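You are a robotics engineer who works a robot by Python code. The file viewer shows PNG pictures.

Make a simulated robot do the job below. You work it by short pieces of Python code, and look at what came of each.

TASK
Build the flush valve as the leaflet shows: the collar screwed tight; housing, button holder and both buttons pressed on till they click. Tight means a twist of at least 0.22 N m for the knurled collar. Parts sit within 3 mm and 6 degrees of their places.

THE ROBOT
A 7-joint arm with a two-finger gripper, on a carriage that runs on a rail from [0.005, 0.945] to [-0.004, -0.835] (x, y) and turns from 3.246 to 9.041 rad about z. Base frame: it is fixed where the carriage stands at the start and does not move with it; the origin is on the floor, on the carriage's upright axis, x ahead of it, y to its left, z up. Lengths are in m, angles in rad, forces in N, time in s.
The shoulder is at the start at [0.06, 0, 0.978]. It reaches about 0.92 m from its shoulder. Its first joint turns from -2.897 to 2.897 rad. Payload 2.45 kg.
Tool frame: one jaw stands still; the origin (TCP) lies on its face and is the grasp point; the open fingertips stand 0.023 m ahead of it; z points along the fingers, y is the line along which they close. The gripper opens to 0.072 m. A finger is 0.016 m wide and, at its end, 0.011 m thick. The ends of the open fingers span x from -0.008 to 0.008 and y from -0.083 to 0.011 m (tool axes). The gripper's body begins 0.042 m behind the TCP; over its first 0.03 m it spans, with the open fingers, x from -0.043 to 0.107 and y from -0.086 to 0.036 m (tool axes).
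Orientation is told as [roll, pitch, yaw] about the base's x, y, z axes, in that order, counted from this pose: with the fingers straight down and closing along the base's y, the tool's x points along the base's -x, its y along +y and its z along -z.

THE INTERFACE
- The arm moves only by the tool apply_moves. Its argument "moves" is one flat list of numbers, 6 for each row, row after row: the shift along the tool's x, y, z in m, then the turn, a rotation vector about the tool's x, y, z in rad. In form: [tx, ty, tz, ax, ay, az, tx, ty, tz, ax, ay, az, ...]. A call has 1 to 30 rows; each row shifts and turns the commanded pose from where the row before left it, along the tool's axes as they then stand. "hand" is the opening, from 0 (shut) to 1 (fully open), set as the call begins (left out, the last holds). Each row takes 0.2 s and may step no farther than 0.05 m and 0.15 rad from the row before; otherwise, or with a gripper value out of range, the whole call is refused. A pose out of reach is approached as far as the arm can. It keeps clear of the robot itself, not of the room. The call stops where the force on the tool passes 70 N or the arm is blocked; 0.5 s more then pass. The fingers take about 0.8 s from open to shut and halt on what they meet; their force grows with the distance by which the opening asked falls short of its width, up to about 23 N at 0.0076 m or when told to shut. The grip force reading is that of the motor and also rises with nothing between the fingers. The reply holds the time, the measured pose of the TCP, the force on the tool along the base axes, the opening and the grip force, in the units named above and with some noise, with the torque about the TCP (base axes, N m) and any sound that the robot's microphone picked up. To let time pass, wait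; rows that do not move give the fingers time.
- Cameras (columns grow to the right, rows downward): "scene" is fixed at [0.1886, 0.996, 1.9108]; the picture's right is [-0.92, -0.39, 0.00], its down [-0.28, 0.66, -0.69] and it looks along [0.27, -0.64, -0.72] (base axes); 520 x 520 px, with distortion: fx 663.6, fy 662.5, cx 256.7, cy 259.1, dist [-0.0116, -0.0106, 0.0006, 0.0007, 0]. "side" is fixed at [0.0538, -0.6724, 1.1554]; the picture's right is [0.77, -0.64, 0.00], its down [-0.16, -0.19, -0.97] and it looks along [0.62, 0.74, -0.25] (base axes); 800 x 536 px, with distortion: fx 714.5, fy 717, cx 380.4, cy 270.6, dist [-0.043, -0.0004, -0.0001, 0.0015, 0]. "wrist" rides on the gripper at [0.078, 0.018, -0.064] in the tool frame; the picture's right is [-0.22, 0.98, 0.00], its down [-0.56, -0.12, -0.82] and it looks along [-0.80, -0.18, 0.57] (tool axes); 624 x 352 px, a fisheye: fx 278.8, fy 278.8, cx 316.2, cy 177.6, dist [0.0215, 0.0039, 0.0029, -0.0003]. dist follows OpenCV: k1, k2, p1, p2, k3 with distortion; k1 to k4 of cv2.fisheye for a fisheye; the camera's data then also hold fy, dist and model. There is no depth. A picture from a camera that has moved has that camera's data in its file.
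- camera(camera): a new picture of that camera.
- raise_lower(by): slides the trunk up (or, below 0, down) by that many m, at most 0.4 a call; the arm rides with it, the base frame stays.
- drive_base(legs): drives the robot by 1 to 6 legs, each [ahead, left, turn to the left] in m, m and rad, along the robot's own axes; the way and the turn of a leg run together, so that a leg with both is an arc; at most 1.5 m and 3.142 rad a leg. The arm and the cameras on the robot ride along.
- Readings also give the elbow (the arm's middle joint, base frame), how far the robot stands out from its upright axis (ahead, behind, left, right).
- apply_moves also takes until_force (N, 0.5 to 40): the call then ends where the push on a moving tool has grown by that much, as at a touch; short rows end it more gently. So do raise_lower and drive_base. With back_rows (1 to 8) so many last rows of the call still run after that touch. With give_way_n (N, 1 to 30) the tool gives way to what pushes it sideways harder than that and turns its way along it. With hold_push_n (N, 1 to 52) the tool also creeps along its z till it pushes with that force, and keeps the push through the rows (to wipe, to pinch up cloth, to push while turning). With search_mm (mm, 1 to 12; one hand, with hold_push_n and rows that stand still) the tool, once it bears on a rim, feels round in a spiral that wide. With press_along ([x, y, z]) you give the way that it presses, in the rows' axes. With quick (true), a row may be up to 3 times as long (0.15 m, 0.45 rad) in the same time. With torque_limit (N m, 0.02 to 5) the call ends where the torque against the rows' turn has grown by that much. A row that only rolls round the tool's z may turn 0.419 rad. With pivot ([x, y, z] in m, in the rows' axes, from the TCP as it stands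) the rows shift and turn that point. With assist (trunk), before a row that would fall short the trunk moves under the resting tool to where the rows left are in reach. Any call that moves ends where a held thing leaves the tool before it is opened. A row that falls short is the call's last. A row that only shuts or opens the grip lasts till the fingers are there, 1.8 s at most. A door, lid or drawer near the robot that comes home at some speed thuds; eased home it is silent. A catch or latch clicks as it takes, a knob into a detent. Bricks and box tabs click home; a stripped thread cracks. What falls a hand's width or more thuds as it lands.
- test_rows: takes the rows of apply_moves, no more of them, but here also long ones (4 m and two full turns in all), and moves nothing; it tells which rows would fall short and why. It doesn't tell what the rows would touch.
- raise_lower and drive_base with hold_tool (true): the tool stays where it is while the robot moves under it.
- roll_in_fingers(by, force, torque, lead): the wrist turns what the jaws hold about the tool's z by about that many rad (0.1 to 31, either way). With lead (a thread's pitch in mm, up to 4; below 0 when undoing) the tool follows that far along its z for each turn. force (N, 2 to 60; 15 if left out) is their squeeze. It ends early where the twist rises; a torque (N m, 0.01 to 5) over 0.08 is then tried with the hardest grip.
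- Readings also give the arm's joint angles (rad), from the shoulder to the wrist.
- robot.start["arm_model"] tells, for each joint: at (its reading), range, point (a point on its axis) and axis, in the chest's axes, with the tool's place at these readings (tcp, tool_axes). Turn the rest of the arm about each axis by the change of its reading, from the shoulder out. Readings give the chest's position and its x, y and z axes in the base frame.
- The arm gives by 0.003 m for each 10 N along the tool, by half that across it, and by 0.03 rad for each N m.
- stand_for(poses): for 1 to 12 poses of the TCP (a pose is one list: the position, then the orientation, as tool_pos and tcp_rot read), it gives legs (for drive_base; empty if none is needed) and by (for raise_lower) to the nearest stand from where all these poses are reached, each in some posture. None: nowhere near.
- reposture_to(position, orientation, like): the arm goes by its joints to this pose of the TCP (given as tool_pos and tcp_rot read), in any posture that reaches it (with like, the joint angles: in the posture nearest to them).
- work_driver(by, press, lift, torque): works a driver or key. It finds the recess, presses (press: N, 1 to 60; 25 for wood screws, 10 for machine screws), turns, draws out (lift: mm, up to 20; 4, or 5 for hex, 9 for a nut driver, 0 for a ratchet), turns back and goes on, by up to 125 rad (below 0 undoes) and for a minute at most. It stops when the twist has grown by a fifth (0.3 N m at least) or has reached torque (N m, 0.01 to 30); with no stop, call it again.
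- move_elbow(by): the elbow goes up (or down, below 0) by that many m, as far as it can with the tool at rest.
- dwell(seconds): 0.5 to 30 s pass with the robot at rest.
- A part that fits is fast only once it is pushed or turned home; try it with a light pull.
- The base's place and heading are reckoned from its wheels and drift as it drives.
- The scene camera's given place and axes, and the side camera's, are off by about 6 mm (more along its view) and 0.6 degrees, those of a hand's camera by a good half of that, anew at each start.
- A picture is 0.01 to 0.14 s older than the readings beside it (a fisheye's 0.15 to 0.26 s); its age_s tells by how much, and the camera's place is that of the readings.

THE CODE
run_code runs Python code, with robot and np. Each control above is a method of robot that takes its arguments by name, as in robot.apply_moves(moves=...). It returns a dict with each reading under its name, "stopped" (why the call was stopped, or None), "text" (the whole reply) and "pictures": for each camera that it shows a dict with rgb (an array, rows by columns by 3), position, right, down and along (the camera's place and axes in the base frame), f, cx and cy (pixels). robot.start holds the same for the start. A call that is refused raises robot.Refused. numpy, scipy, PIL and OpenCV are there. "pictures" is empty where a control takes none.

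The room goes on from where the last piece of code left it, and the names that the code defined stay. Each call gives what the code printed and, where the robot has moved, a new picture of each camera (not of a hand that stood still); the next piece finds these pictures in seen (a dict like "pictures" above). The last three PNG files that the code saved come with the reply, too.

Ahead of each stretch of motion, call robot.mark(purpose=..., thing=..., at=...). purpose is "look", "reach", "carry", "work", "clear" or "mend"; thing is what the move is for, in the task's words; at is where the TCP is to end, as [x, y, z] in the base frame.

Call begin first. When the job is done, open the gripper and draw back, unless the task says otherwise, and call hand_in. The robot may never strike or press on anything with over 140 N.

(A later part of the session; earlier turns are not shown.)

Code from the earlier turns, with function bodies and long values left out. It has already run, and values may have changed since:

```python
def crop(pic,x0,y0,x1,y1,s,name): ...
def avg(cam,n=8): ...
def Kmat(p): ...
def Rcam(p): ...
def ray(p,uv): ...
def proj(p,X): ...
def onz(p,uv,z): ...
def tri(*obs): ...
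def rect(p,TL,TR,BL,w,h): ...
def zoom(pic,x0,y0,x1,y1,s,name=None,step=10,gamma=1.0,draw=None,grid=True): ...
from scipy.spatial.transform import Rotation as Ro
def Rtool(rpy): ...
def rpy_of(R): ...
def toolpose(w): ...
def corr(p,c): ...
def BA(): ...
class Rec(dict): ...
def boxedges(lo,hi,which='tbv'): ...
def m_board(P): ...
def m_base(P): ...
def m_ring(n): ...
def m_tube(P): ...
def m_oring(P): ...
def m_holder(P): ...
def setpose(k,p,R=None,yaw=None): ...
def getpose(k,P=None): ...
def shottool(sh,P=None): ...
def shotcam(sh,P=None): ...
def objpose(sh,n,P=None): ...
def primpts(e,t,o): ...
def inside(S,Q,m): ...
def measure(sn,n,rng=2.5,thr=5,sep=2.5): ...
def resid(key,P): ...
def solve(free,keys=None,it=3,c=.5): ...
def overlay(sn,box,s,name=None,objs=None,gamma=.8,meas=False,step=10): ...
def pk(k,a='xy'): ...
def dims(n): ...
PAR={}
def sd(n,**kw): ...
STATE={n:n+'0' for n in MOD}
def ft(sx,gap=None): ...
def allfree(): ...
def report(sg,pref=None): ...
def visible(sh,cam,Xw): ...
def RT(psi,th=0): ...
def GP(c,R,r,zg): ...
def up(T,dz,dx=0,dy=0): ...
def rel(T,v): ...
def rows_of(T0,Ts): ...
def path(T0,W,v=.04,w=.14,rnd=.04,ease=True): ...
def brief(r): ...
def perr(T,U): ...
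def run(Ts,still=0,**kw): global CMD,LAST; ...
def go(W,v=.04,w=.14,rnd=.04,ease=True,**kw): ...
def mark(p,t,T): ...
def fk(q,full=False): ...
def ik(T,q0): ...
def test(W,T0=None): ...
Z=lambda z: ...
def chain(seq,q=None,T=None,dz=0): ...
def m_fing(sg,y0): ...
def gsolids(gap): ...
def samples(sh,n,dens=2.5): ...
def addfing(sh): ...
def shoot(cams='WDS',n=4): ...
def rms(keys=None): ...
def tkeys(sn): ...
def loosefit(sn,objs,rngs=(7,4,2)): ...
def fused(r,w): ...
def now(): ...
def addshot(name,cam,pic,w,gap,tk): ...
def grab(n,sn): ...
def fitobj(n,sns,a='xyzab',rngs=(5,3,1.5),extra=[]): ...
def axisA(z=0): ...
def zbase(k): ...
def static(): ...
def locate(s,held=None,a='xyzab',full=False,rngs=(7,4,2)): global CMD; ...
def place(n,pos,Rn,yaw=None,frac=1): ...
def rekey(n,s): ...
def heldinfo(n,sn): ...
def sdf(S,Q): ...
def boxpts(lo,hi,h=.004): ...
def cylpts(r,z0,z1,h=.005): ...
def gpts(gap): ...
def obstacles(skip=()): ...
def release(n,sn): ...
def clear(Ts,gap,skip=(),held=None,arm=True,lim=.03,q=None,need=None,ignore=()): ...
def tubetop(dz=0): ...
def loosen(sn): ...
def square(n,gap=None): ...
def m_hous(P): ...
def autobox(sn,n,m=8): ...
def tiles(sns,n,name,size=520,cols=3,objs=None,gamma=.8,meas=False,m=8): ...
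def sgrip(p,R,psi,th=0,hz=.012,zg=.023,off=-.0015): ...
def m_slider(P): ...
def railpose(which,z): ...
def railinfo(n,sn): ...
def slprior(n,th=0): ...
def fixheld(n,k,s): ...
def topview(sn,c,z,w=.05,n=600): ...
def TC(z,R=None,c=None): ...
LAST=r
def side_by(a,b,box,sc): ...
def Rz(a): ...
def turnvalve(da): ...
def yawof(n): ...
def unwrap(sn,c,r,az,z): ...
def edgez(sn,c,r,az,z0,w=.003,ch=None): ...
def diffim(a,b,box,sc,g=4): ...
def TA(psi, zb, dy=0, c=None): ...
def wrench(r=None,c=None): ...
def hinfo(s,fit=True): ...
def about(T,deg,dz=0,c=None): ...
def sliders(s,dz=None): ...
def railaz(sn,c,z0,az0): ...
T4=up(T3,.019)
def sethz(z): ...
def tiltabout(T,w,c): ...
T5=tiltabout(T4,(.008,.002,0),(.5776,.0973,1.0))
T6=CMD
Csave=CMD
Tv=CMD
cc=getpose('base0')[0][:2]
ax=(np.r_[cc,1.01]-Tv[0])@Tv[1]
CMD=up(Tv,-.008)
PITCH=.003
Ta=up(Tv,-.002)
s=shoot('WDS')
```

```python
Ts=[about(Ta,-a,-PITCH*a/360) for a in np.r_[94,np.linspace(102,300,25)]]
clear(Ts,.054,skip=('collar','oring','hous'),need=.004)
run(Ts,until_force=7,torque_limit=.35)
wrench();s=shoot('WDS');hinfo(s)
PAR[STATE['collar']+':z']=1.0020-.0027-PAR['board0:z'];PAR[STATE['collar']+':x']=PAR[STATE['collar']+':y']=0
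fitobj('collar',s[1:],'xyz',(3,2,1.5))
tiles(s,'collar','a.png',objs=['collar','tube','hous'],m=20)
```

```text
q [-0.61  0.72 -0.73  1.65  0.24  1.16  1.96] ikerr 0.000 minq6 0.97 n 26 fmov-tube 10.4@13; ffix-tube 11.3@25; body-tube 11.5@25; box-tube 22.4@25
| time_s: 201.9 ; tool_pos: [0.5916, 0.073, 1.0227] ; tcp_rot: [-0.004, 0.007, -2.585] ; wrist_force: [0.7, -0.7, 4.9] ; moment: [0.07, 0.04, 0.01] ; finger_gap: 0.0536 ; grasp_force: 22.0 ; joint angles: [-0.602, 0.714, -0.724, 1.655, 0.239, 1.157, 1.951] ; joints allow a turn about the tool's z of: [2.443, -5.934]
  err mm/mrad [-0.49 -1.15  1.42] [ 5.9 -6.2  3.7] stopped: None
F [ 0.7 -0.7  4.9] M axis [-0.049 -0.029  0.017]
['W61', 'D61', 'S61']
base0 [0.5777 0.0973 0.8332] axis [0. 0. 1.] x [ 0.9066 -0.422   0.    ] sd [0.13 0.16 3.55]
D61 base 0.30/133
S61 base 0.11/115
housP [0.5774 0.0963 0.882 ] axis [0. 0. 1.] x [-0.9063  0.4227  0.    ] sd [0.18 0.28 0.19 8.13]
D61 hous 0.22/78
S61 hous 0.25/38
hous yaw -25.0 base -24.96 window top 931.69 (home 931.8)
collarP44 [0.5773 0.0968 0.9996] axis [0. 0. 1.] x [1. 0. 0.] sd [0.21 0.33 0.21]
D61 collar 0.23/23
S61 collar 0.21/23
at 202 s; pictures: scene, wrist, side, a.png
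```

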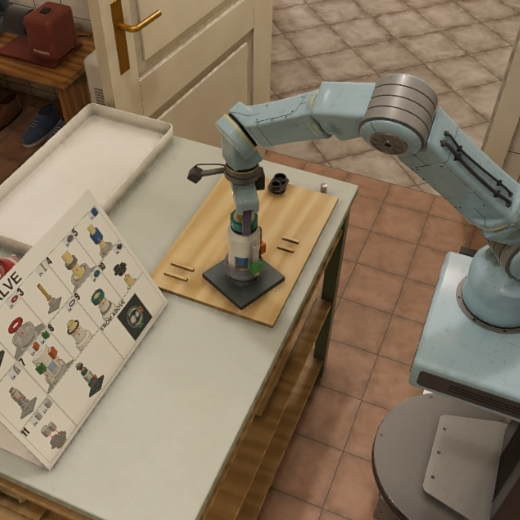

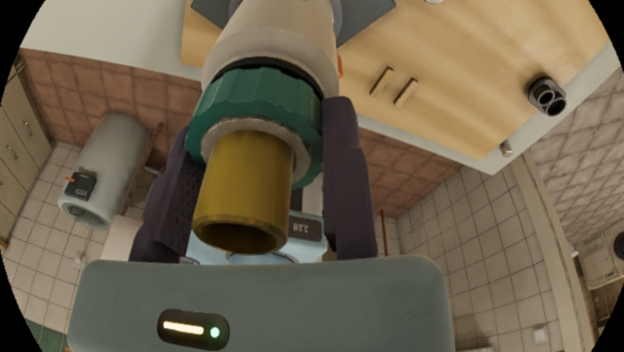

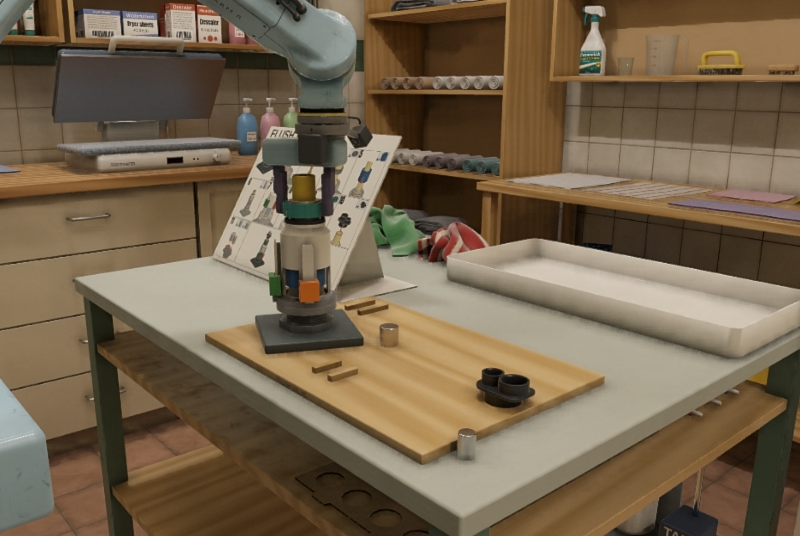

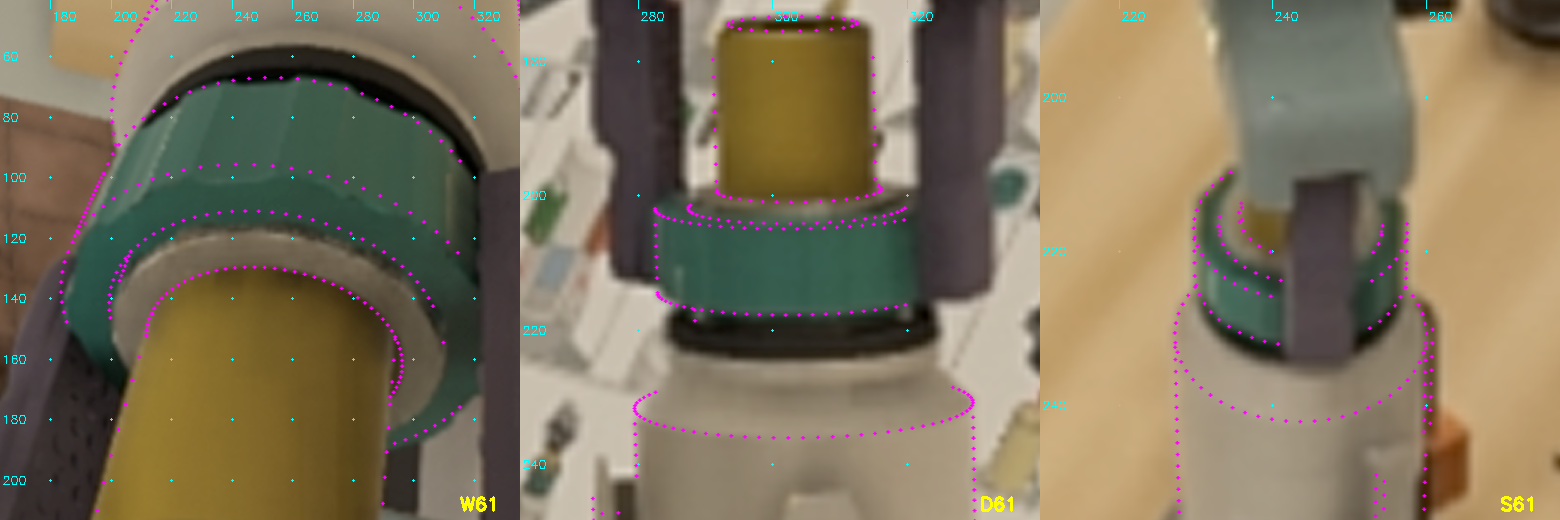

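```python
Cs=CMD;locate(s);print(CMD[0]-Cs[0]);CMD=Cs
zb=.9996
p0=331.8-300
Ts=[rel(up(CMD,.0015),(0,.0005,0)),TA(p0,zb-.001,.004,cc),TA(p0+4,zb,.0065,cc)]+[TA(p,zb,.0065,cc) for p in np.linspace(p0+14,331.8-5,24)]+[TA(331.8,zb-.001,.004,cc)]
clear(Ts[2:],.067,need=.004)
mark('work','knurled collar',Ts[-1])
run(Ts,still=2,hand=.93,quick=True)
s=shoot('WDS');hinfo(s);locate(s)
print('axis in tool',(np.r_[cc,zb]-CMD[0])@CMD[1])
fitobj('collar',s,'xyz',(3,2,1.5))
```

```text
loose [ 1.13  0.59  0.43  2.24  1.15 28.45]

t61: 0=0.0009(0.1) 1=0.0005(0.0) 2=0.0004(0.1) 3=0.0023(0.4) 4=-0.0012(0.7) 5=0.0249(0.7) 
D61 base 0.30/133, hous 0.22/78, collar 0.23/23, ffix 0.42/18
S61 base 0.11/115, hous 0.25/38, collar 0.21/23
W61 board 0.27/108, base 0.34/54, tube 0.44/75, hous 0.33/119, oring 0.93/40, orange 0.39/5, holder 0.44/16, collar 0.97/66, smallb 0.58/15
vision-cmd [ 0.41 -0.63  1.8 ] [ 8.3 -7.4 28.6]
[ 0.0004 -0.0006  0.0018]
q [ 0.28  0.62  0.61  1.77 -0.72  1.05 -2.42] ikerr 0.000 minq6 0.97 n 26 ffix-collar 2.4@25; fmov-collar 5.3@10; ffix-oring 7.7@25; ffix-hous 8.7@25; fmov-oring 10.0@21; fmov-hous 11.6@12; ffix-tube 14.4@25; body-tube 15.1@25; fmov-tube 17.3@9; box-tube 26.4@25
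Traceback (most recent call last):
  File "code100", line 6, in <module>
    clear(Ts[2:],.067,need=.004)
    ~~~~~^^^^^^^^^^^^^^^^^^^^^^^
  File "code30", line 21, in clear
    assert emax<.01 and all(v[0]>=(max(need,.012) if k[0]=='forearm' else need) for k,v in best.items() if '%s-%s'%k not in ignore),'too close'
           ^^^^^^^^^^^^^^^^^^^^^^^^^^^^^^^^^^^^^^^^^^^^^^^^^^^^^^^^^^^^^^^^^^^^^^^^^^^^^^^^^^^^^^^^^^^^^^^^^^^^^^^^^^^^^^^^^^^^^^^^
AssertionError: too close
at 202 s; pictures: none, as the robot has not moved
```

```python
Ts[-1]=TA(331.8,zb-.001,.0045,cc)
clear(Ts[2:-1],.067,need=.004)
mark('work','knurled collar',Ts[-1])
run(Ts,still=2,hand=.93,quick=True)
s=shoot('WDS');hinfo(s);locate(s)
print('axis in tool',(np.r_[cc,zb]-CMD[0])@CMD[1])
fitobj('collar',s,'xyz',(3,2,1.5))
```

```text
q [ 0.28  0.6   0.59  1.78 -0.7   1.04 -2.34] ikerr 0.000 minq6 0.97 n 25 ffix-collar 4.7@24; fmov-collar 5.3@10; ffix-oring 9.6@6; fmov-oring 10.0@21; ffix-hous 11.1@24; fmov-hous 11.6@12; body-tube 16.1@6; ffix-tube 16.7@24; fmov-tube 17.3@9; box-tube 27.7@1
| time_s: 208.0 ; tool_pos: [0.5627, 0.0681, 1.0233] ; tcp_rot: [0.0, 0.002, 2.651] ; wrist_force: [0.2, 0.3, -0.2] ; mean force: [0.05, -0.27, 0.03] ; moment: [0.04, 0.0, 0.0] ; finger_gap: 0.0661 ; grasp_force: 0.1 ; joint angles: [0.293, 0.62, 0.618, 1.766, -0.728, 1.051, -2.412] ; joints allow a turn about the tool's z of: [6.283, -0.698]
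  err mm/mrad [-0.12 -1.82 -1.29] [-0.7 -1.   1.9] stopped: None
['W62', 'D62', 'S62']
base0 [0.5776 0.0974 0.8332] axis [0. 0. 1.] x [ 0.906  -0.4232  0.    ] sd [0.13 0.16 3.47]
D62 base 0.29/133
S62 base 0.11/118
housP [0.5772 0.0968 0.8812] axis [0. 0. 1.] x [-0.9029  0.4299  0.    ] sd [0.19 0.29 0.26 8.13]
D62 hous 0.40/63
S62 hous 0.16/39
hous yaw -25.46 base -25.04 window top 931.67 (home 931.8)
loose [ 0.16  0.44 -0.68  1.4   2.6   2.48]

t62: 0=0.0001(0.1) 1=0.0004(0.1) 2=-0.0006(0.1) 3=0.0009(0.6) 4=0.0021(0.6) 5=0.0002(1.4) 
D62 base 0.29/133, hous 0.40/63, ffix 0.36/18
S62 base 0.11/118, hous 0.16/39
W62 board 0.24/65, base 0.12/38, tube 0.96/55, hous 0.46/131, oring 0.77/38, orange 0.90/16, collar 0.73/128
vision-cmd [ 0.02 -1.42 -1.86] [0.2 1.1 2.1]
axis in tool [-0.0006 -0.0324  0.0233]
collarP44 [0.5772 0.0968 1.    ] axis [0. 0. 1.] x [1. 0. 0.] sd [0.06 0.08 0.12]
W62 collar 0.43/118
D62 collar 0.26/34
S62 collar 0.23/24
at 208 s; pictures: scene, wrist, side
```

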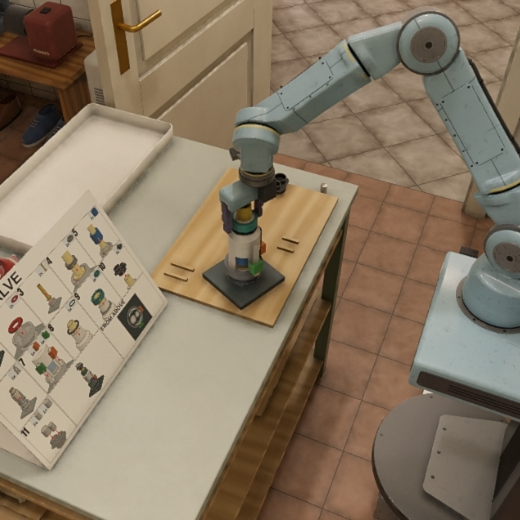

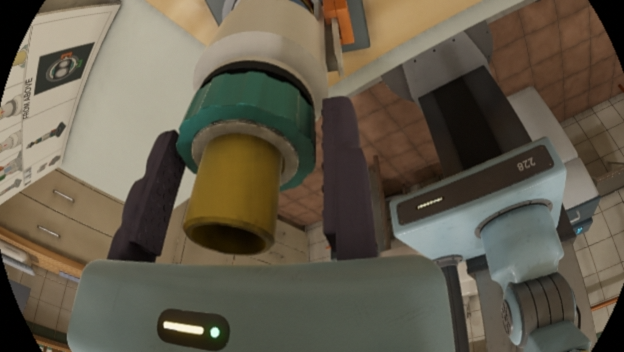

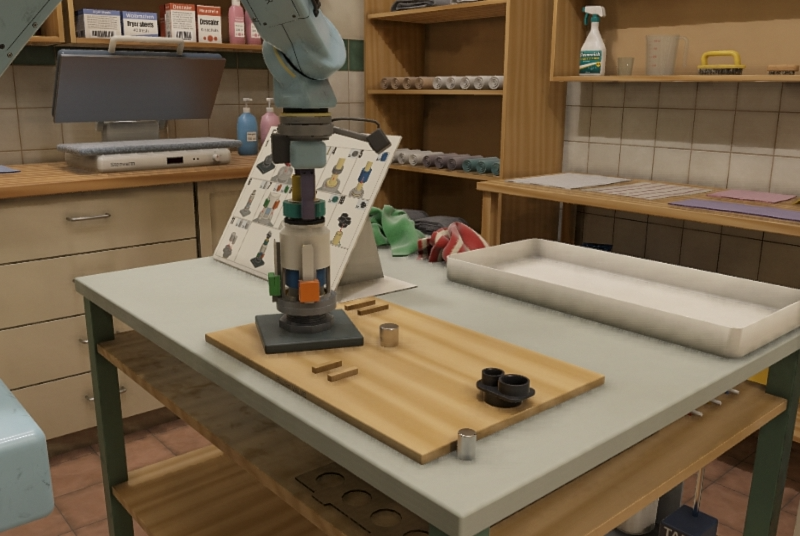

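```python
PAR['housP:z']=.8819-PAR['board0:z']
def hinfo(s,a='xyc'):
    fitobj('base',[x for x in s if x[0]!='W'],'xyc',(3,2,1.5))
    fitobj('hous',[x for x in s if x[0]!='W'],a,(3,2,1.5))
    c=getpose('housP')[0];d=[x for x in s if x[0]=='D'][0]
    print('hous yaw',round(yawof('hous')-180,2),'base',round(yawof('base'),2),'window top',edgez(d,c,.033,np.arange(214,236,1.)+yawof('hous')-180,c[2]+.0497,.003,0),'(home 931.8)')
zb=.9997
Tg=TA(331.8,zb-.001,.0003,(.5774,.0971))
mark('work','knurled collar',Tg)
run([TA(331.8,zb-.001,.0012,(.5774,.0971)),Tg],still=3,hand=0)
wrench();s=shoot('WDS');hinfo(s);locate(s)
print('axis in tool',(np.r_[cc,zb]-CMD[0])@CMD[1])
```

```text
| time_s: 209.1 ; tool_pos: [0.5657, 0.0732, 1.0249] ; tcp_rot: [0.005, 0.004, 2.651] ; wrist_force: [-0.4, 0.3, 0.4] ; mean force: [-0.56, -0.66, 0.36] ; moment: [-0.05, 0.02, -0.01] ; finger_gap: 0.0533 ; grasp_force: 23.0 ; joint angles: [0.278, 0.623, 0.614, 1.752, -0.735, 1.063, -2.409] ; joints allow a turn about the tool's z of: [6.283, -0.698]
  err mm/mrad [ 0.92 -0.38  0.21] [-5.8 -1.8  2.1] stopped: None
F [-0.56 -0.66  0.36] M axis [-0.059  0.024 -0.016]
['W63', 'D63', 'S63']
base0 [0.5776 0.0974 0.8332] axis [0. 0. 1.] x [ 0.9062 -0.4229  0.    ] sd [0.13 0.16 3.46]
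D63 base 0.30/133
S63 base 0.11/119
housP [0.5781 0.0973 0.8819] axis [0. 0. 1.] x [-0.9084  0.4181  0.    ] sd [0.2  0.29 7.38]
D63 hous 0.18/64
S63 hous 0.21/36
hous yaw -24.71 base -25.02 window top 931.55 (home 931.8)
loose [-0.89  0.66 -0.64  1.51 -1.33 -0.75]

t63: 0=-0.0009(0.1) 1=0.0008(0.1) 2=-0.0007(0.1) 3=0.0008(0.6) 4=-0.0008(0.7) 5=0.0004(1.5) 
D63 base 0.30/133, hous 0.18/64, ffix 0.19/15
S63 base 0.11/119, hous 0.21/36
W63 board 0.23/62, base 0.13/33, tube 0.78/88, hous 1.10/103, oring 0.78/39, orange 0.33/25, collar 0.95/82
vision-cmd [ 0.06  0.39 -0.45] [-5.  -2.6  2.5]
axis in tool [ 0.0001 -0.027   0.0247]
at 209 s; pictures: scene, wrist, side
```

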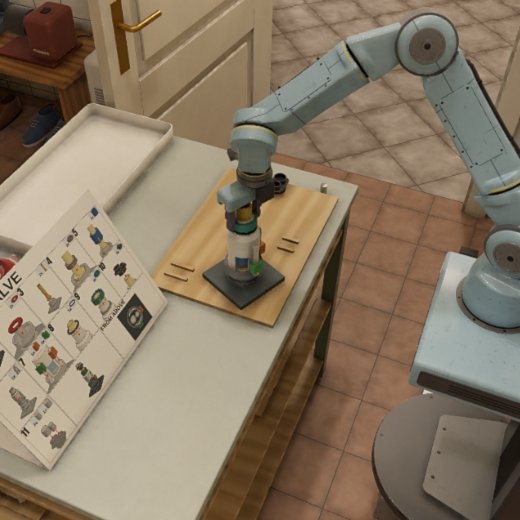

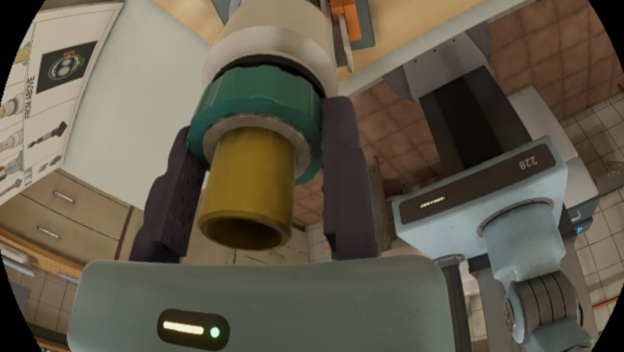

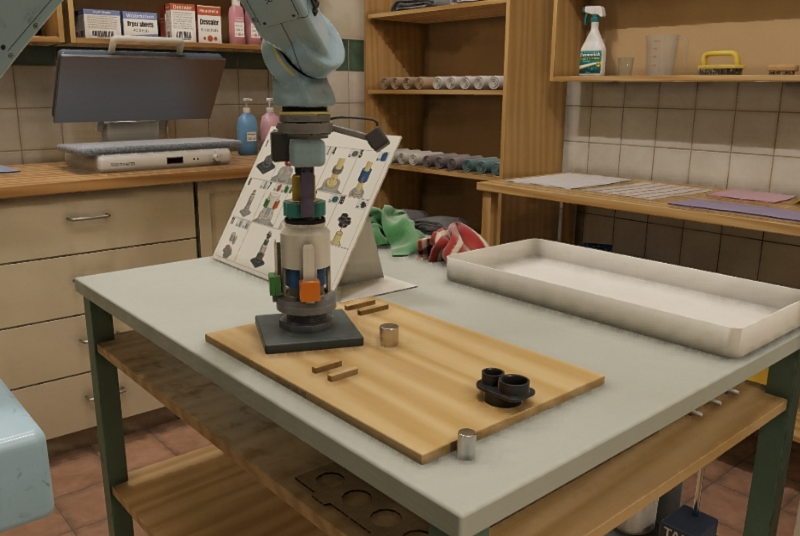

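```python
Ta=CMD
angs=np.r_[4,np.linspace(13,258,23),np.linspace(267,300,6)]
Ts=[about(Ta,-a,-PITCH*a/360-min(.0015,a*.0001)) for a in angs]
mark('work','knurled collar',Ts[-1])
run(Ts,until_force=9,torque_limit=.3,quick=True)
wrench();s=shoot('WDS');hinfo(s)
PAR[STATE['collar']+':z']-=.0025
fitobj('collar',s[1:],'xyz',(3,2,1.5))
Cs=CMD;locate(s);CMD=Cs
tiles(s,'collar','a.png',objs=['collar','tube','hous'],m=20)
```

```text
| time_s: 215.7 ; tool_pos: [0.5925, 0.0743, 1.0219] ; tcp_rot: [0.002, 0.007, -2.59] ; wrist_force: [-1.4, 0.8, 2.8] ; moment: [0.08, 0.05, 0.06] ; finger_gap: 0.0533 ; grasp_force: 23.1 ; joint angles: [-0.606, 0.716, -0.728, 1.655, 0.244, 1.152, 1.96] ; joints allow a turn about the tool's z of: [2.443, -5.934]
  err mm/mrad [ 0.61 -0.09  1.55] [ 3.8 -0.5 -6.5] stopped: None
F [-1.4  0.8  2.8] M axis [0.016 0.008 0.04 ]
['W64', 'D64', 'S64']
base0 [0.5778 0.0975 0.8332] axis [0. 0. 1.] x [ 0.9063 -0.4226  0.    ] sd [0.13 0.16 3.45]
D64 base 0.31/135
S64 base 0.12/118
housP [0.578  0.0973 0.8819] axis [0. 0. 1.] x [-0.9106  0.4132  0.    ] sd [0.19 0.3  8.  ]
D64 hous 0.19/71
S64 hous 0.24/39
hous yaw -24.41 base -25.0 window top 931.72 (home 931.8)
collarP44 [0.5782 0.0983 0.9969] axis [0. 0. 1.] x [1. 0. 0.] sd [0.26 0.48 0.21]
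D64 collar 0.38/26
S64 collar 0.50/23
loose [ 1.02  0.76  0.85  1.66  3.45 28.28]

t64: 0=0.0003(0.1) 1=0.0004(0.1) 2=0.0008(0.1) 3=0.0020(0.6) 4=-0.0008(1.0) 5=0.0056(1.6) 
D64 base 0.31/135, hous 0.19/71, collar 0.38/26, ffix 0.24/18
S64 base 0.12/118, hous 0.24/39, collar 0.50/23
W64 board 1.27/54, base 0.80/54, tube 0.54/65, hous 0.32/126, oring 0.91/43, orange 1.04/11, holder 2.42/10, collar 1.15/58, smallb 2.30/7
vision-cmd [0.96 0.31 2.32] [ 5.8 -1.3 -1. ]
at 216 s; pictures: scene, wrist, side, a.png
```

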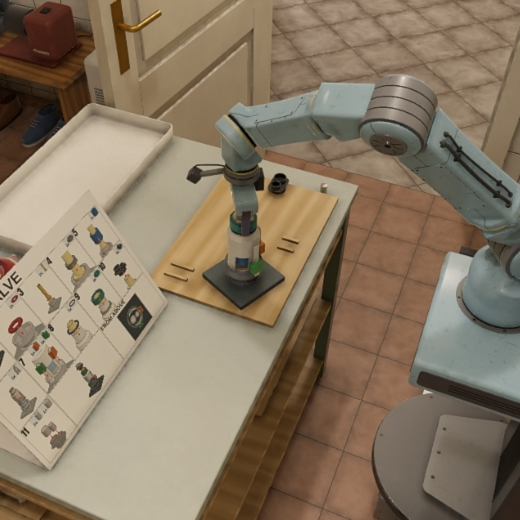

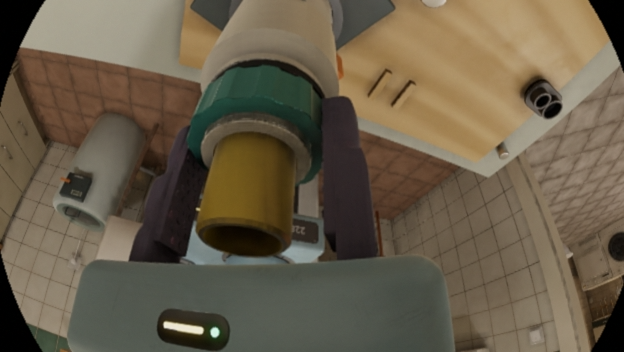

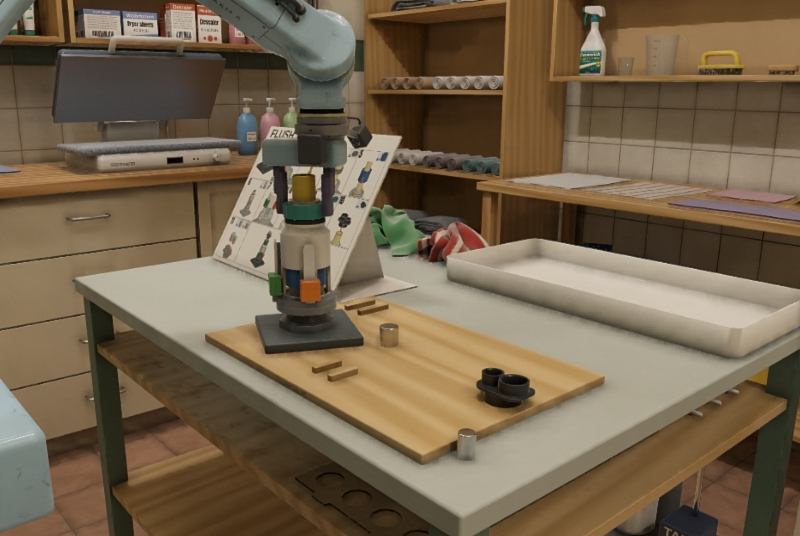

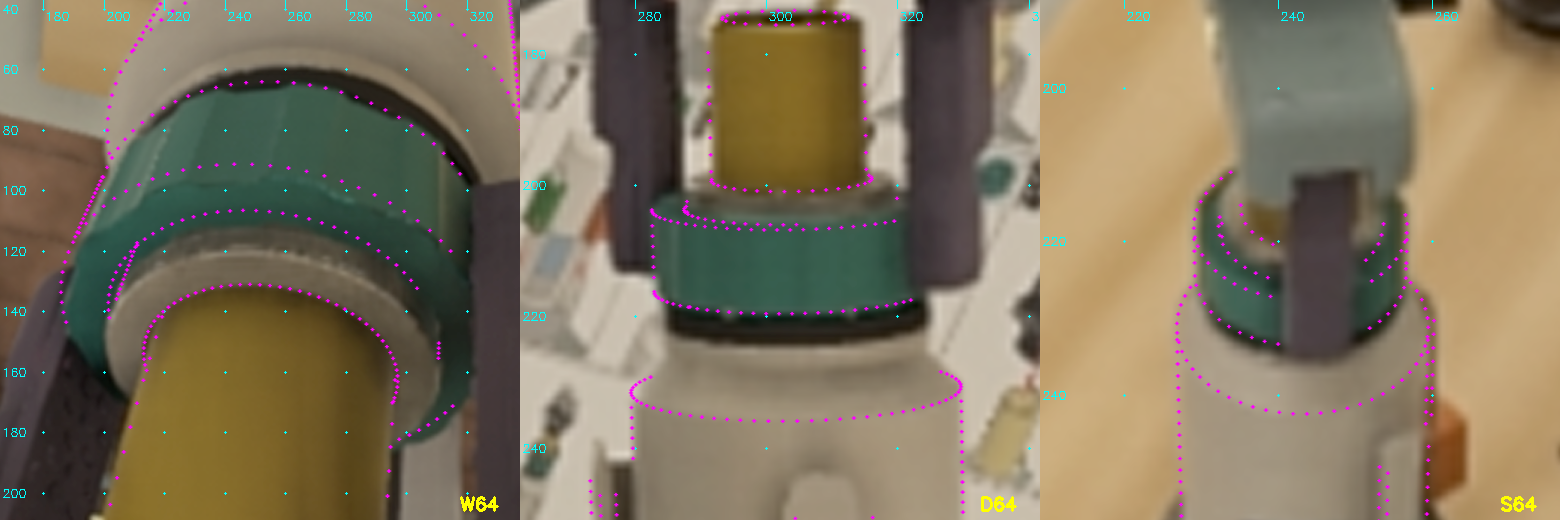

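```python
zb=.997;PAR['collar.h']=.0171;PAR[STATE['collar']+':x']=PAR[STATE['collar']+':y']=0
def TN(psi,z,dy=0,c=None):
    c=cc if c is None else c
    return GP(np.array([c[0],c[1],z]),RT(psi,0),.0200+dy,0)
ps=np.linspace(p0+14,301.8-5,22)
Ts=[rel(up(CMD,.0012),(0,.0005,0)),TA(p0,zb,.004,cc),TA(p0+4,zb+.002,.0065,cc)]+[TA(p,zb+.002+.017*min(1,(i+1)/12),.0065,cc) for i,p in enumerate(ps)]+[TN(301.8,1.042,.010)]
clear(Ts[2:],.067,need=.004)
mark('mend','housing',TN(301.8,1.038))
run(Ts,still=2,hand=.93,quick=True)
s=shoot('WDS');hinfo(s);locate(s)
fitobj('collar',s,'xyz',(3,2,1.5))
pcn=getpose(STATE['collar'])[0]
print('collar in tool',(pcn-CMD[0])@CMD[1])
tiles(s,'collar','a.png',objs=['collar','tube','hous'],m=20)
```

```text
q [ 0.18  0.54  0.48  1.78 -0.59  1.05 -1.97] ikerr 0.000 minq6 1.02 n 24 ffix-collar 5.1@8; fmov-collar 6.0@2; ffix-hous 9.4@23; ffix-oring 9.4@0; fmov-oring 9.8@0; fmov-hous 12.2@20; ffix-tube 13.9@23; body-tube 15.5@0; fmov-tube 17.5@9; box-tube 27.3@0
| time_s: 221.4 ; tool_pos: [0.5512, 0.0828, 1.0412] ; tcp_rot: [-0.006, -0.004, 2.127] ; wrist_force: [0.4, -0.7, 0.0] ; mean force: [-0.34, 0.08, 0.08] ; moment: [0.0, 0.02, -0.01] ; finger_gap: 0.0674 ; grasp_force: 0.1 ; joint angles: [0.188, 0.545, 0.494, 1.782, -0.593, 1.042, -1.963] ; joints allow a turn about the tool's z of: [6.283, -1.396] ; heard: snap
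  err mm/mrad [-0.75  1.67 -0.71] [ 6.9 -2.7  1. ] stopped: None
['W65', 'D65', 'S65']
base0 [0.5777 0.0975 0.8332] axis [0. 0. 1.] x [ 0.9064 -0.4224  0.    ] sd [0.13 0.15 3.45]
D65 base 0.30/135
S65 base 0.11/119
housP [0.5782 0.0977 0.8819] axis [0. 0. 1.] x [-0.9109  0.4126  0.    ] sd [0.18 0.28 7.48]
D65 hous 0.17/72
S65 hous 0.22/47
hous yaw -24.37 base -24.99 window top 931.52 (home 931.8)
loose [ 0.55 -0.26  0.12 -1.59 -0.56 -2.34]

t65: 0=0.0006(0.1) 1=-0.0004(0.1) 2=0.0002(0.1) 3=-0.0014(0.7) 4=-0.0001(0.5) 5=-0.0008(1.3) 
D65 base 0.30/135, hous 0.17/72, ffix 0.47/18
S65 base 0.11/119, hous 0.22/47
W65 board 0.16/64, base 0.18/36, tube 0.54/88, hous 0.60/92, oring 1.09/42, green 0.82/13, collar 0.76/126
vision-cmd [-0.14  1.27 -0.51] [ 5.5 -2.8  0.2]
collarP44 [0.5778 0.0978 0.9972] axis [0. 0. 1.] x [1. 0. 0.] sd [0.07 0.11 0.14]
W65 collar 0.60/117
D65 collar 0.37/35
S65 collar 0.24/31
collar in tool [ 0.0011 -0.0297  0.0444]
at 221 s; pictures: scene, wrist, side, a.png
```

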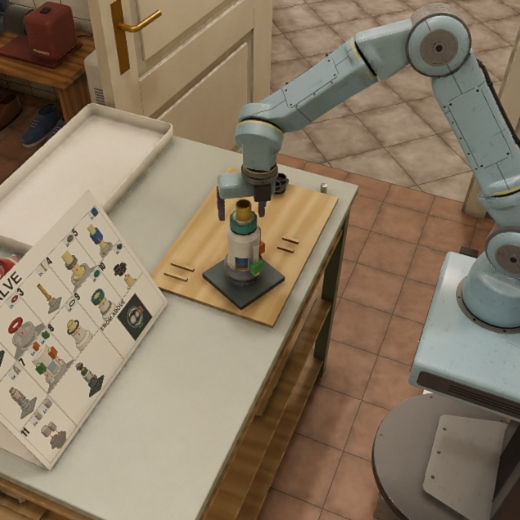

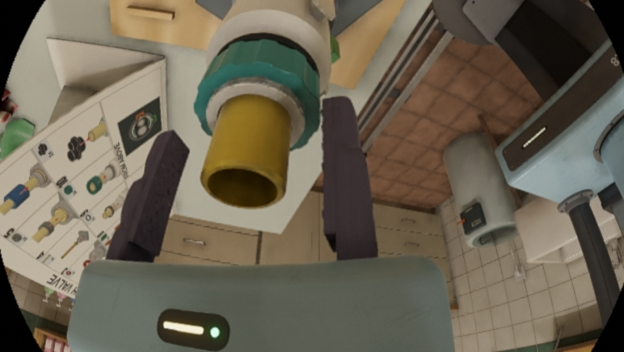

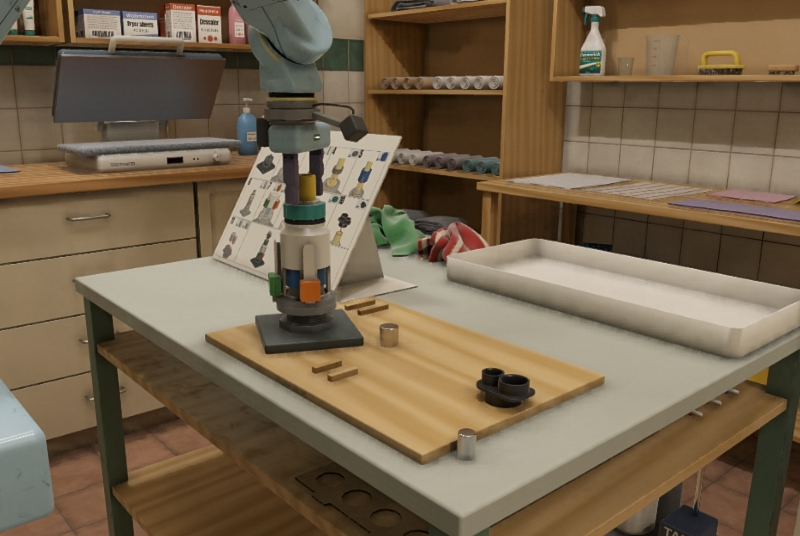

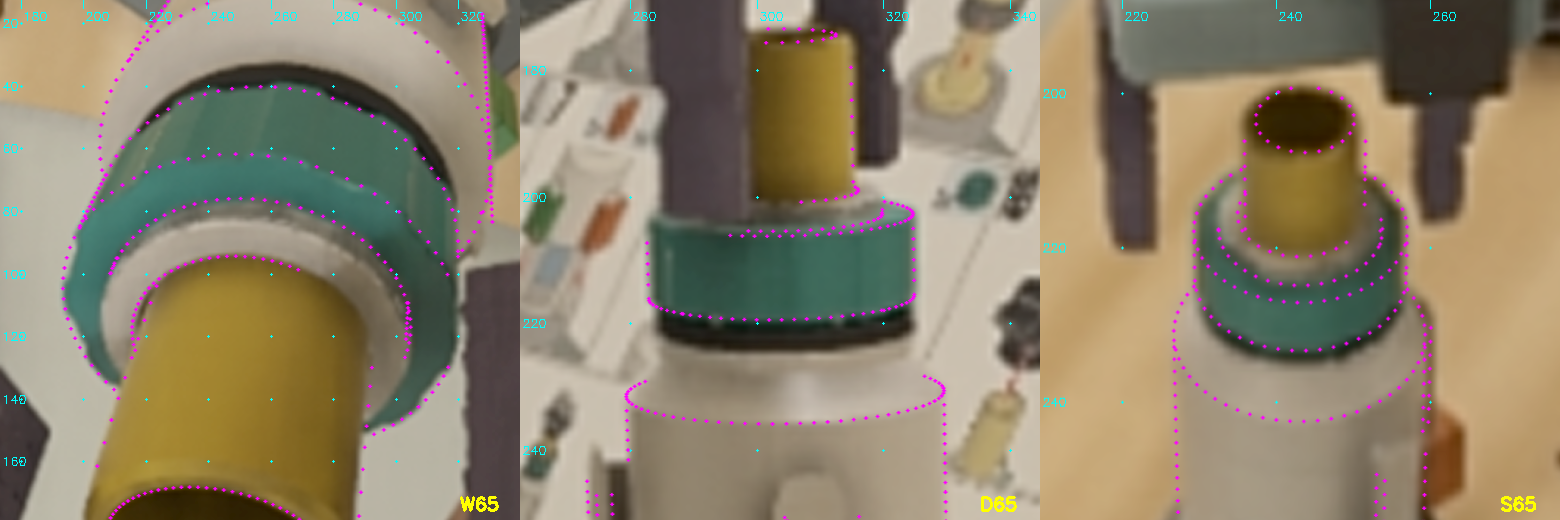

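```python
cc=np.array([.5777,.0975]);zb=.9971
Tg=TA(301.8,zb-.0005,.0003,cc)
mark('reach','knurled collar',Tg)
go([TA(301.8,zb+.014,.005,cc),TA(301.8,zb+.004,.005,cc),TA(301.8,zb-.0005,.003,cc)],.012,.14,.003,still=2)
s=shoot('WDS');locate(s);fitobj('collar',s,'xyz',(3,2,1.5));fitobj('hous',s,'xyc',(3,2,1.5))
print('axis in tool',(np.r_[cc,zb]-CMD[0])@CMD[1],'collar',(getpose(STATE['collar'])[0]-CMD[0])@CMD[1])
```

```text
| time_s: 222.7 ; tool_pos: [0.5541, 0.0805, 1.0232] ; tcp_rot: [0.001, -0.005, 2.124] ; wrist_force: [0.6, -0.4, -0.4] ; mean force: [0.04, -0.27, 0.12] ; moment: [0.03, 0.01, 0.01] ; finger_gap: 0.0674 ; grasp_force: 0.0 ; joint angles: [0.18, 0.572, 0.48, 1.794, -0.6, 1.004, -1.936] ; joints allow a turn about the tool's z of: [6.283, -1.396]
  err mm/mrad [ 0.91 -1.03  0.82] [ 3.3  3.4 -2.2] stopped: None
['W66', 'D66', 'S66']
loose [-0.34  0.95 -0.67 -5.3   0.05  8.35]

t66: 0=-0.0005(0.0) 1=0.0009(0.1) 2=-0.0005(0.1) 3=-0.0021(0.7) 4=0.0004(0.5) 5=0.0013(1.3) 
W66 board 0.19/65, base 0.32/49, tube 0.50/69, hous 0.42/113, oring 1.03/46, green 2.24/17, orange 1.49/2, collar 0.68/115
D66 ffix 0.70/18
vision-cmd [ 0.44 -0.17  0.32] [ 1.2  3.7 -0.9]
collarP44 [0.578  0.0982 0.9968] axis [0. 0. 1.] x [1. 0. 0.] sd [0.06 0.13 0.15]
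W66 collar 0.48/109
D66 collar 0.19/20
S66 collar 0.42/30
housP [0.5778 0.0974 0.8819] axis [0. 0. 1.] x [-0.8975  0.4411  0.    ] sd [0.05 0.08 5.11]
W66 hous 0.26/116
D66 hous 0.20/71
S66 hous 0.24/42
axis in tool [-0.0003 -0.0295  0.0259] collar [-0.0007 -0.0301  0.0263]
at 223 s; pictures: scene, wrist, side
```

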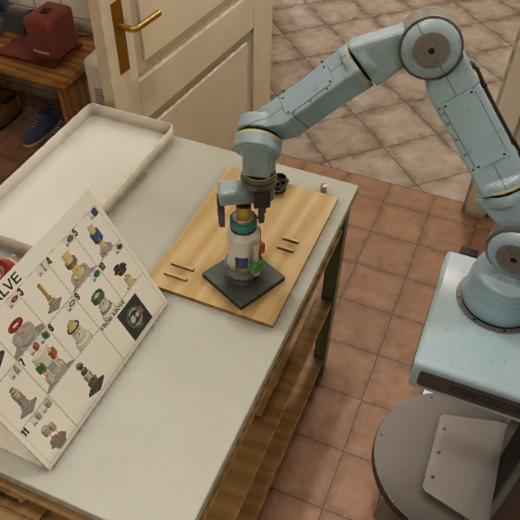

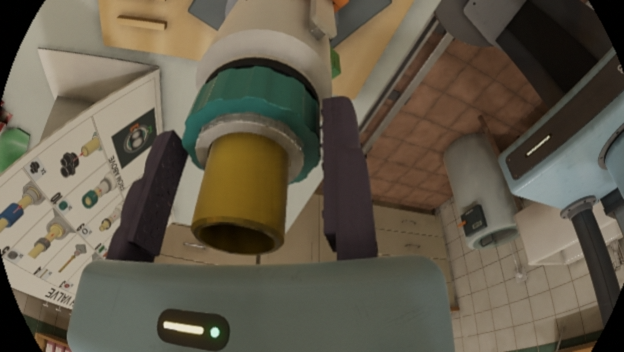

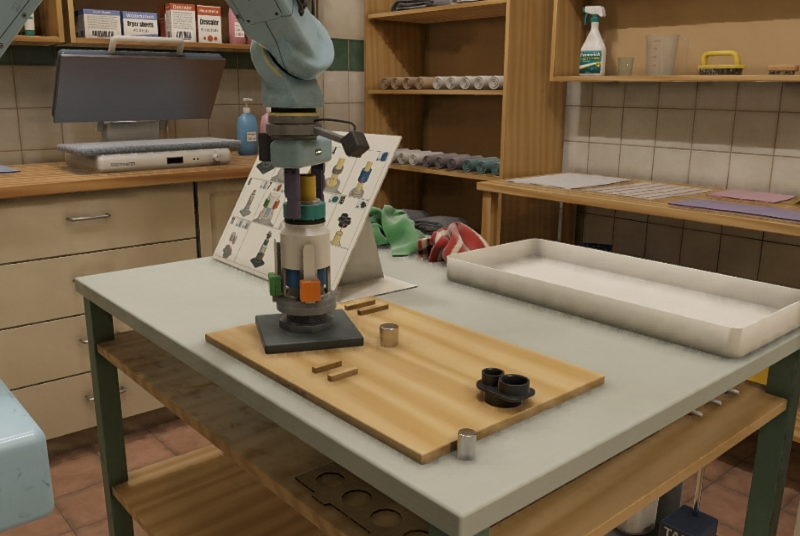

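```python
Tg=TA(301.8,zb-.0005,.0001,cc)
run([TA(301.8,zb-.0005,.0008,cc),Tg],still=3,hand=0)
wrench()
mark('work','housing',up(Tg,.0025))
run([up(Tg,.0012),up(Tg,.0025)],still=2)
wrench();s=shoot('WDS');hinfo(s)
```

```text
| time_s: 223.8 ; tool_pos: [0.5548, 0.0824, 1.0227] ; tcp_rot: [-0.001, 0.005, 2.125] ; wrist_force: [-1.0, -0.2, 0.5] ; mean force: [-0.17, -0.26, 0.6] ; moment: [-0.02, 0.03, -0.03] ; finger_gap: 0.0532 ; grasp_force: 22.3 ; joint angles: [0.171, 0.576, 0.475, 1.792, -0.607, 0.995, -1.923] ; joints allow a turn about the tool's z of: [6.283, -1.396] ; heard: pop
  err mm/mrad [ 0.03 -0.65 -0.09] [-2.5 -4.1 -2.1] stopped: None
F [-0.17 -0.26  0.6 ] M axis [-0.029  0.044 -0.027]
| time_s: 224.7 ; tool_pos: [0.5555, 0.0828, 1.0237] ; tcp_rot: [-0.001, 0.004, 2.125] ; wrist_force: [0.0, -0.6, -1.5] ; mean force: [-0.33, 0.0, -1.39] ; moment: [0.0, 0.01, 0.0] ; finger_gap: 0.0532 ; grasp_force: 22.5 ; joint angles: [0.173, 0.574, 0.476, 1.789, -0.607, 1.002, -1.929] ; joints allow a turn about the tool's z of: [6.283, -1.396]
  err mm/mrad [ 0.37 -0.59 -1.58] [-2.2 -3.3 -1.7] stopped: None
F [-0.33  0.   -1.39] M axis [ 0.02  -0.021 -0.005]
['W67', 'D67', 'S67']
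base0 [0.5777 0.0974 0.8332] axis [0. 0. 1.] x [ 0.9061 -0.4231  0.    ] sd [0.13 0.16 3.48]
D67 base 0.33/133
S67 base 0.10/118
housP [0.5779 0.097  0.8819] axis [0. 0. 1.] x [-0.9077  0.4197  0.    ] sd [0.2  0.3  8.51]
D67 hous 0.37/64
S67 hous 0.38/37
hous yaw -24.81 base -25.03 window top 933.49 (home 931.8)
at 225 s; pictures: scene, wrist, side
```

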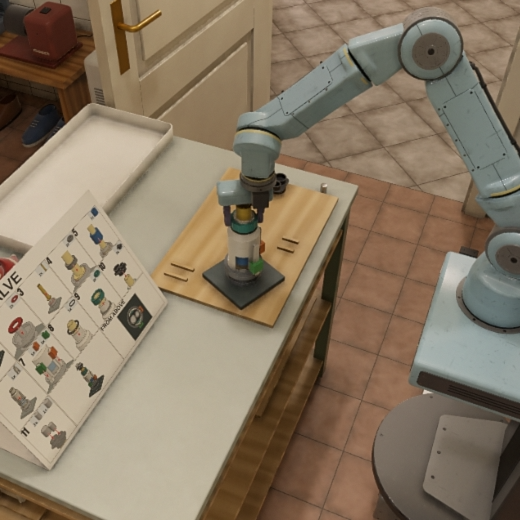

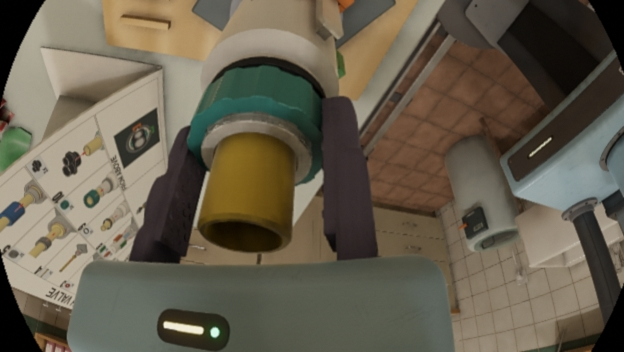

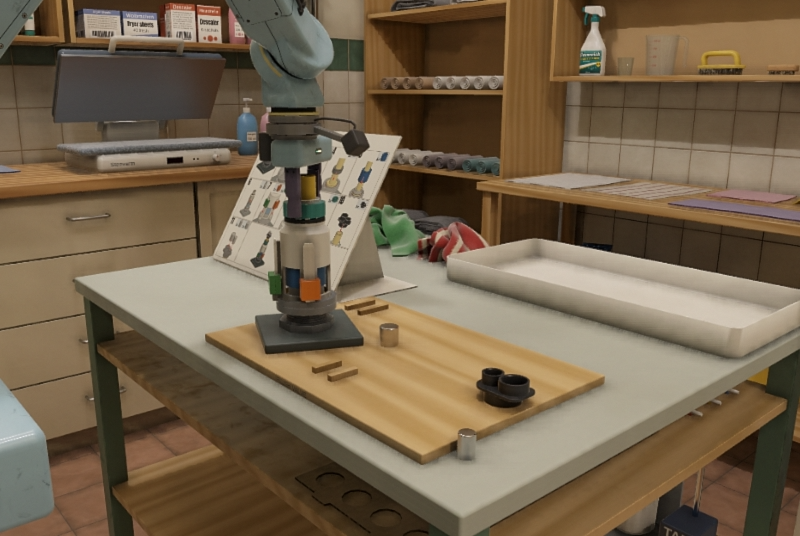

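```python
Ta=up(Tg,-.0015)
mark('work','knurled collar',about(Ta,-200))
run([Tg,Ta])
angs=np.r_[3,np.arange(9,178,6)]
run([about(Ta,-a,-PITCH*a/360) for a in angs],until_force=9,torque_limit=.15)
wrench();s=shoot('WDS');hinfo(s)
def psinow(T=None):
    R=(T or now())[1];return np.degrees(np.arctan2(R[1,0],R[0,0]))%360
print('psi',psinow())
```

```text
| time_s: 225.2 ; tool_pos: [0.556, 0.0814, 1.0234] ; tcp_rot: [-0.002, 0.003, 2.125] ; wrist_force: [-1.6, 0.9, 2.9] ; moment: [0.11, 0.11, 0.05] ; finger_gap: 0.0532 ; grasp_force: 22.7 ; joint angles: [0.175, 0.576, 0.476, 1.789, -0.606, 1.0, -1.93] ; joints allow a turn about the tool's z of: [6.283, -1.396]
  err mm/mrad [ 0.8  -1.99  2.17] [-0.7 -3.2 -1.5] stopped: None
| time_s: 232.8 ; tool_pos: [0.6002, 0.1115, 1.0205] ; tcp_rot: [-0.001, -0.002, -0.97] ; wrist_force: [-1.7, 0.2, -1.2] ; moment: [0.0, 0.05, -0.01] ; finger_gap: 0.0532 ; grasp_force: 22.6 ; joint angles: [-0.4, 0.656, -0.3, 1.592, -0.068, 1.089, 0.698] ; joints allow a turn about the tool's z of: [4.014, -4.363]
  err mm/mrad [ 0.32 -1.57  1.23] [-1.8  1.  -6.8] stopped: None
F [-1.7  0.2 -1.2] M axis [-0.017  0.077  0.018]
['W68', 'D68', 'S68']
base0 [0.5777 0.0974 0.8332] axis [0. 0. 1.] x [ 0.9059 -0.4236  0.    ] sd [0.13 0.16 3.46]
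D68 base 0.31/137
S68 base 0.11/116
housP [0.5784 0.0967 0.8819] axis [0. 0. 1.] x [-0.9028  0.4301  0.    ] sd [0.21 0.31 8.  ]
D68 hous 0.17/71
S68 hous 0.18/31
hous yaw -25.48 base -25.06 window top 931.71 (home 931.8)
psi 124.41239804180609
at 233 s; pictures: scene, wrist, side
```

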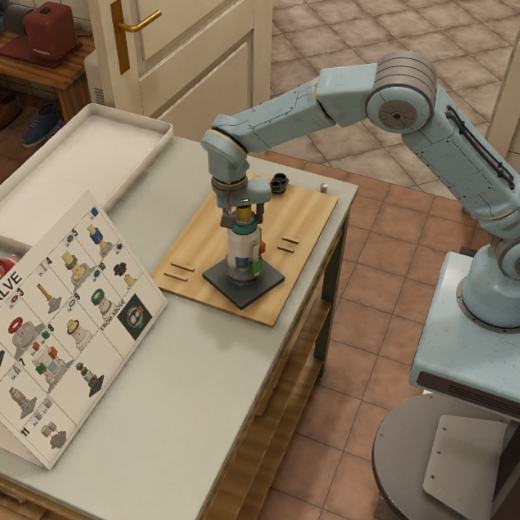

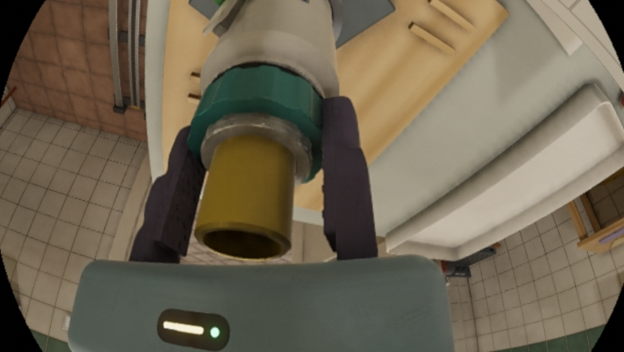

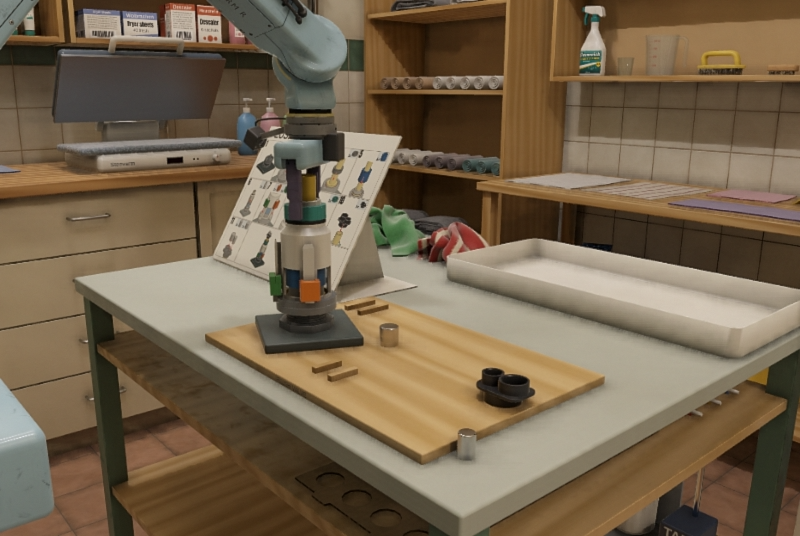

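```python
Tb=CMD
angs=np.arange(4,121,4)
run([about(Tb,-a,-PITCH*a/360-min(.0022,a*.0002)) for a in angs],until_force=10,torque_limit=.17)
wrench();s=shoot('WDS');hinfo(s);print('psi',psinow())
PAR[STATE['collar']+':z']=.995-PAR['board0:z'];fitobj('collar',s[1:],'xyz',(3,2,1.5))
tiles(s,'collar','a.png',objs=[],m=20)
```

```text
| time_s: 235.6 ; tool_pos: [0.6056, 0.0953, 1.0207] ; tcp_rot: [0.002, 0.002, -1.654] ; wrist_force: [1.1, -0.1, 0.0] ; moment: [0.04, -0.05, -0.01] ; finger_gap: 0.0532 ; grasp_force: 22.8 ; joint angles: [-0.485, 0.688, -0.487, 1.59, 0.07, 1.121, 1.225] ; joints allow a turn about the tool's z of: [3.316, -5.061] ; stopped in row 12: the torque grew by the amount asked; the commanded pose is now the measured one
  err mm/mrad [25.04 24.23  4.36] [   0.5   -2.3 1403.3] stopped: stopped in row 12: the torque grew by the amount asked; the commanded pose is now the measured one
F [ 1.1 -0.1  0. ] M axis [ 0.04 -0.05 -0.01]
['W69', 'D69', 'S69']
base0 [0.5777 0.0973 0.8332] axis [0. 0. 1.] x [ 0.9063 -0.4227  0.    ] sd [0.13 0.16 3.57]
D69 base 0.31/133
S69 base 0.11/121
housP [0.5779 0.0969 0.8819] axis [0. 0. 1.] x [-0.8824  0.4705  0.    ] sd [0.18 0.27 6.04]
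D69 hous 0.15/78
S69 hous 0.22/38
hous yaw -28.07 base -25.0 window top 931.62 (home 931.8)
psi 85.20152436392209
collarP44 [0.5789 0.0975 0.9949] axis [0. 0. 1.] x [1. 0. 0.] sd [0.29 0.37 0.16]
D69 collar 0.19/27
S69 collar 0.64/18
at 236 s; pictures: scene, wrist, side, a.png
```

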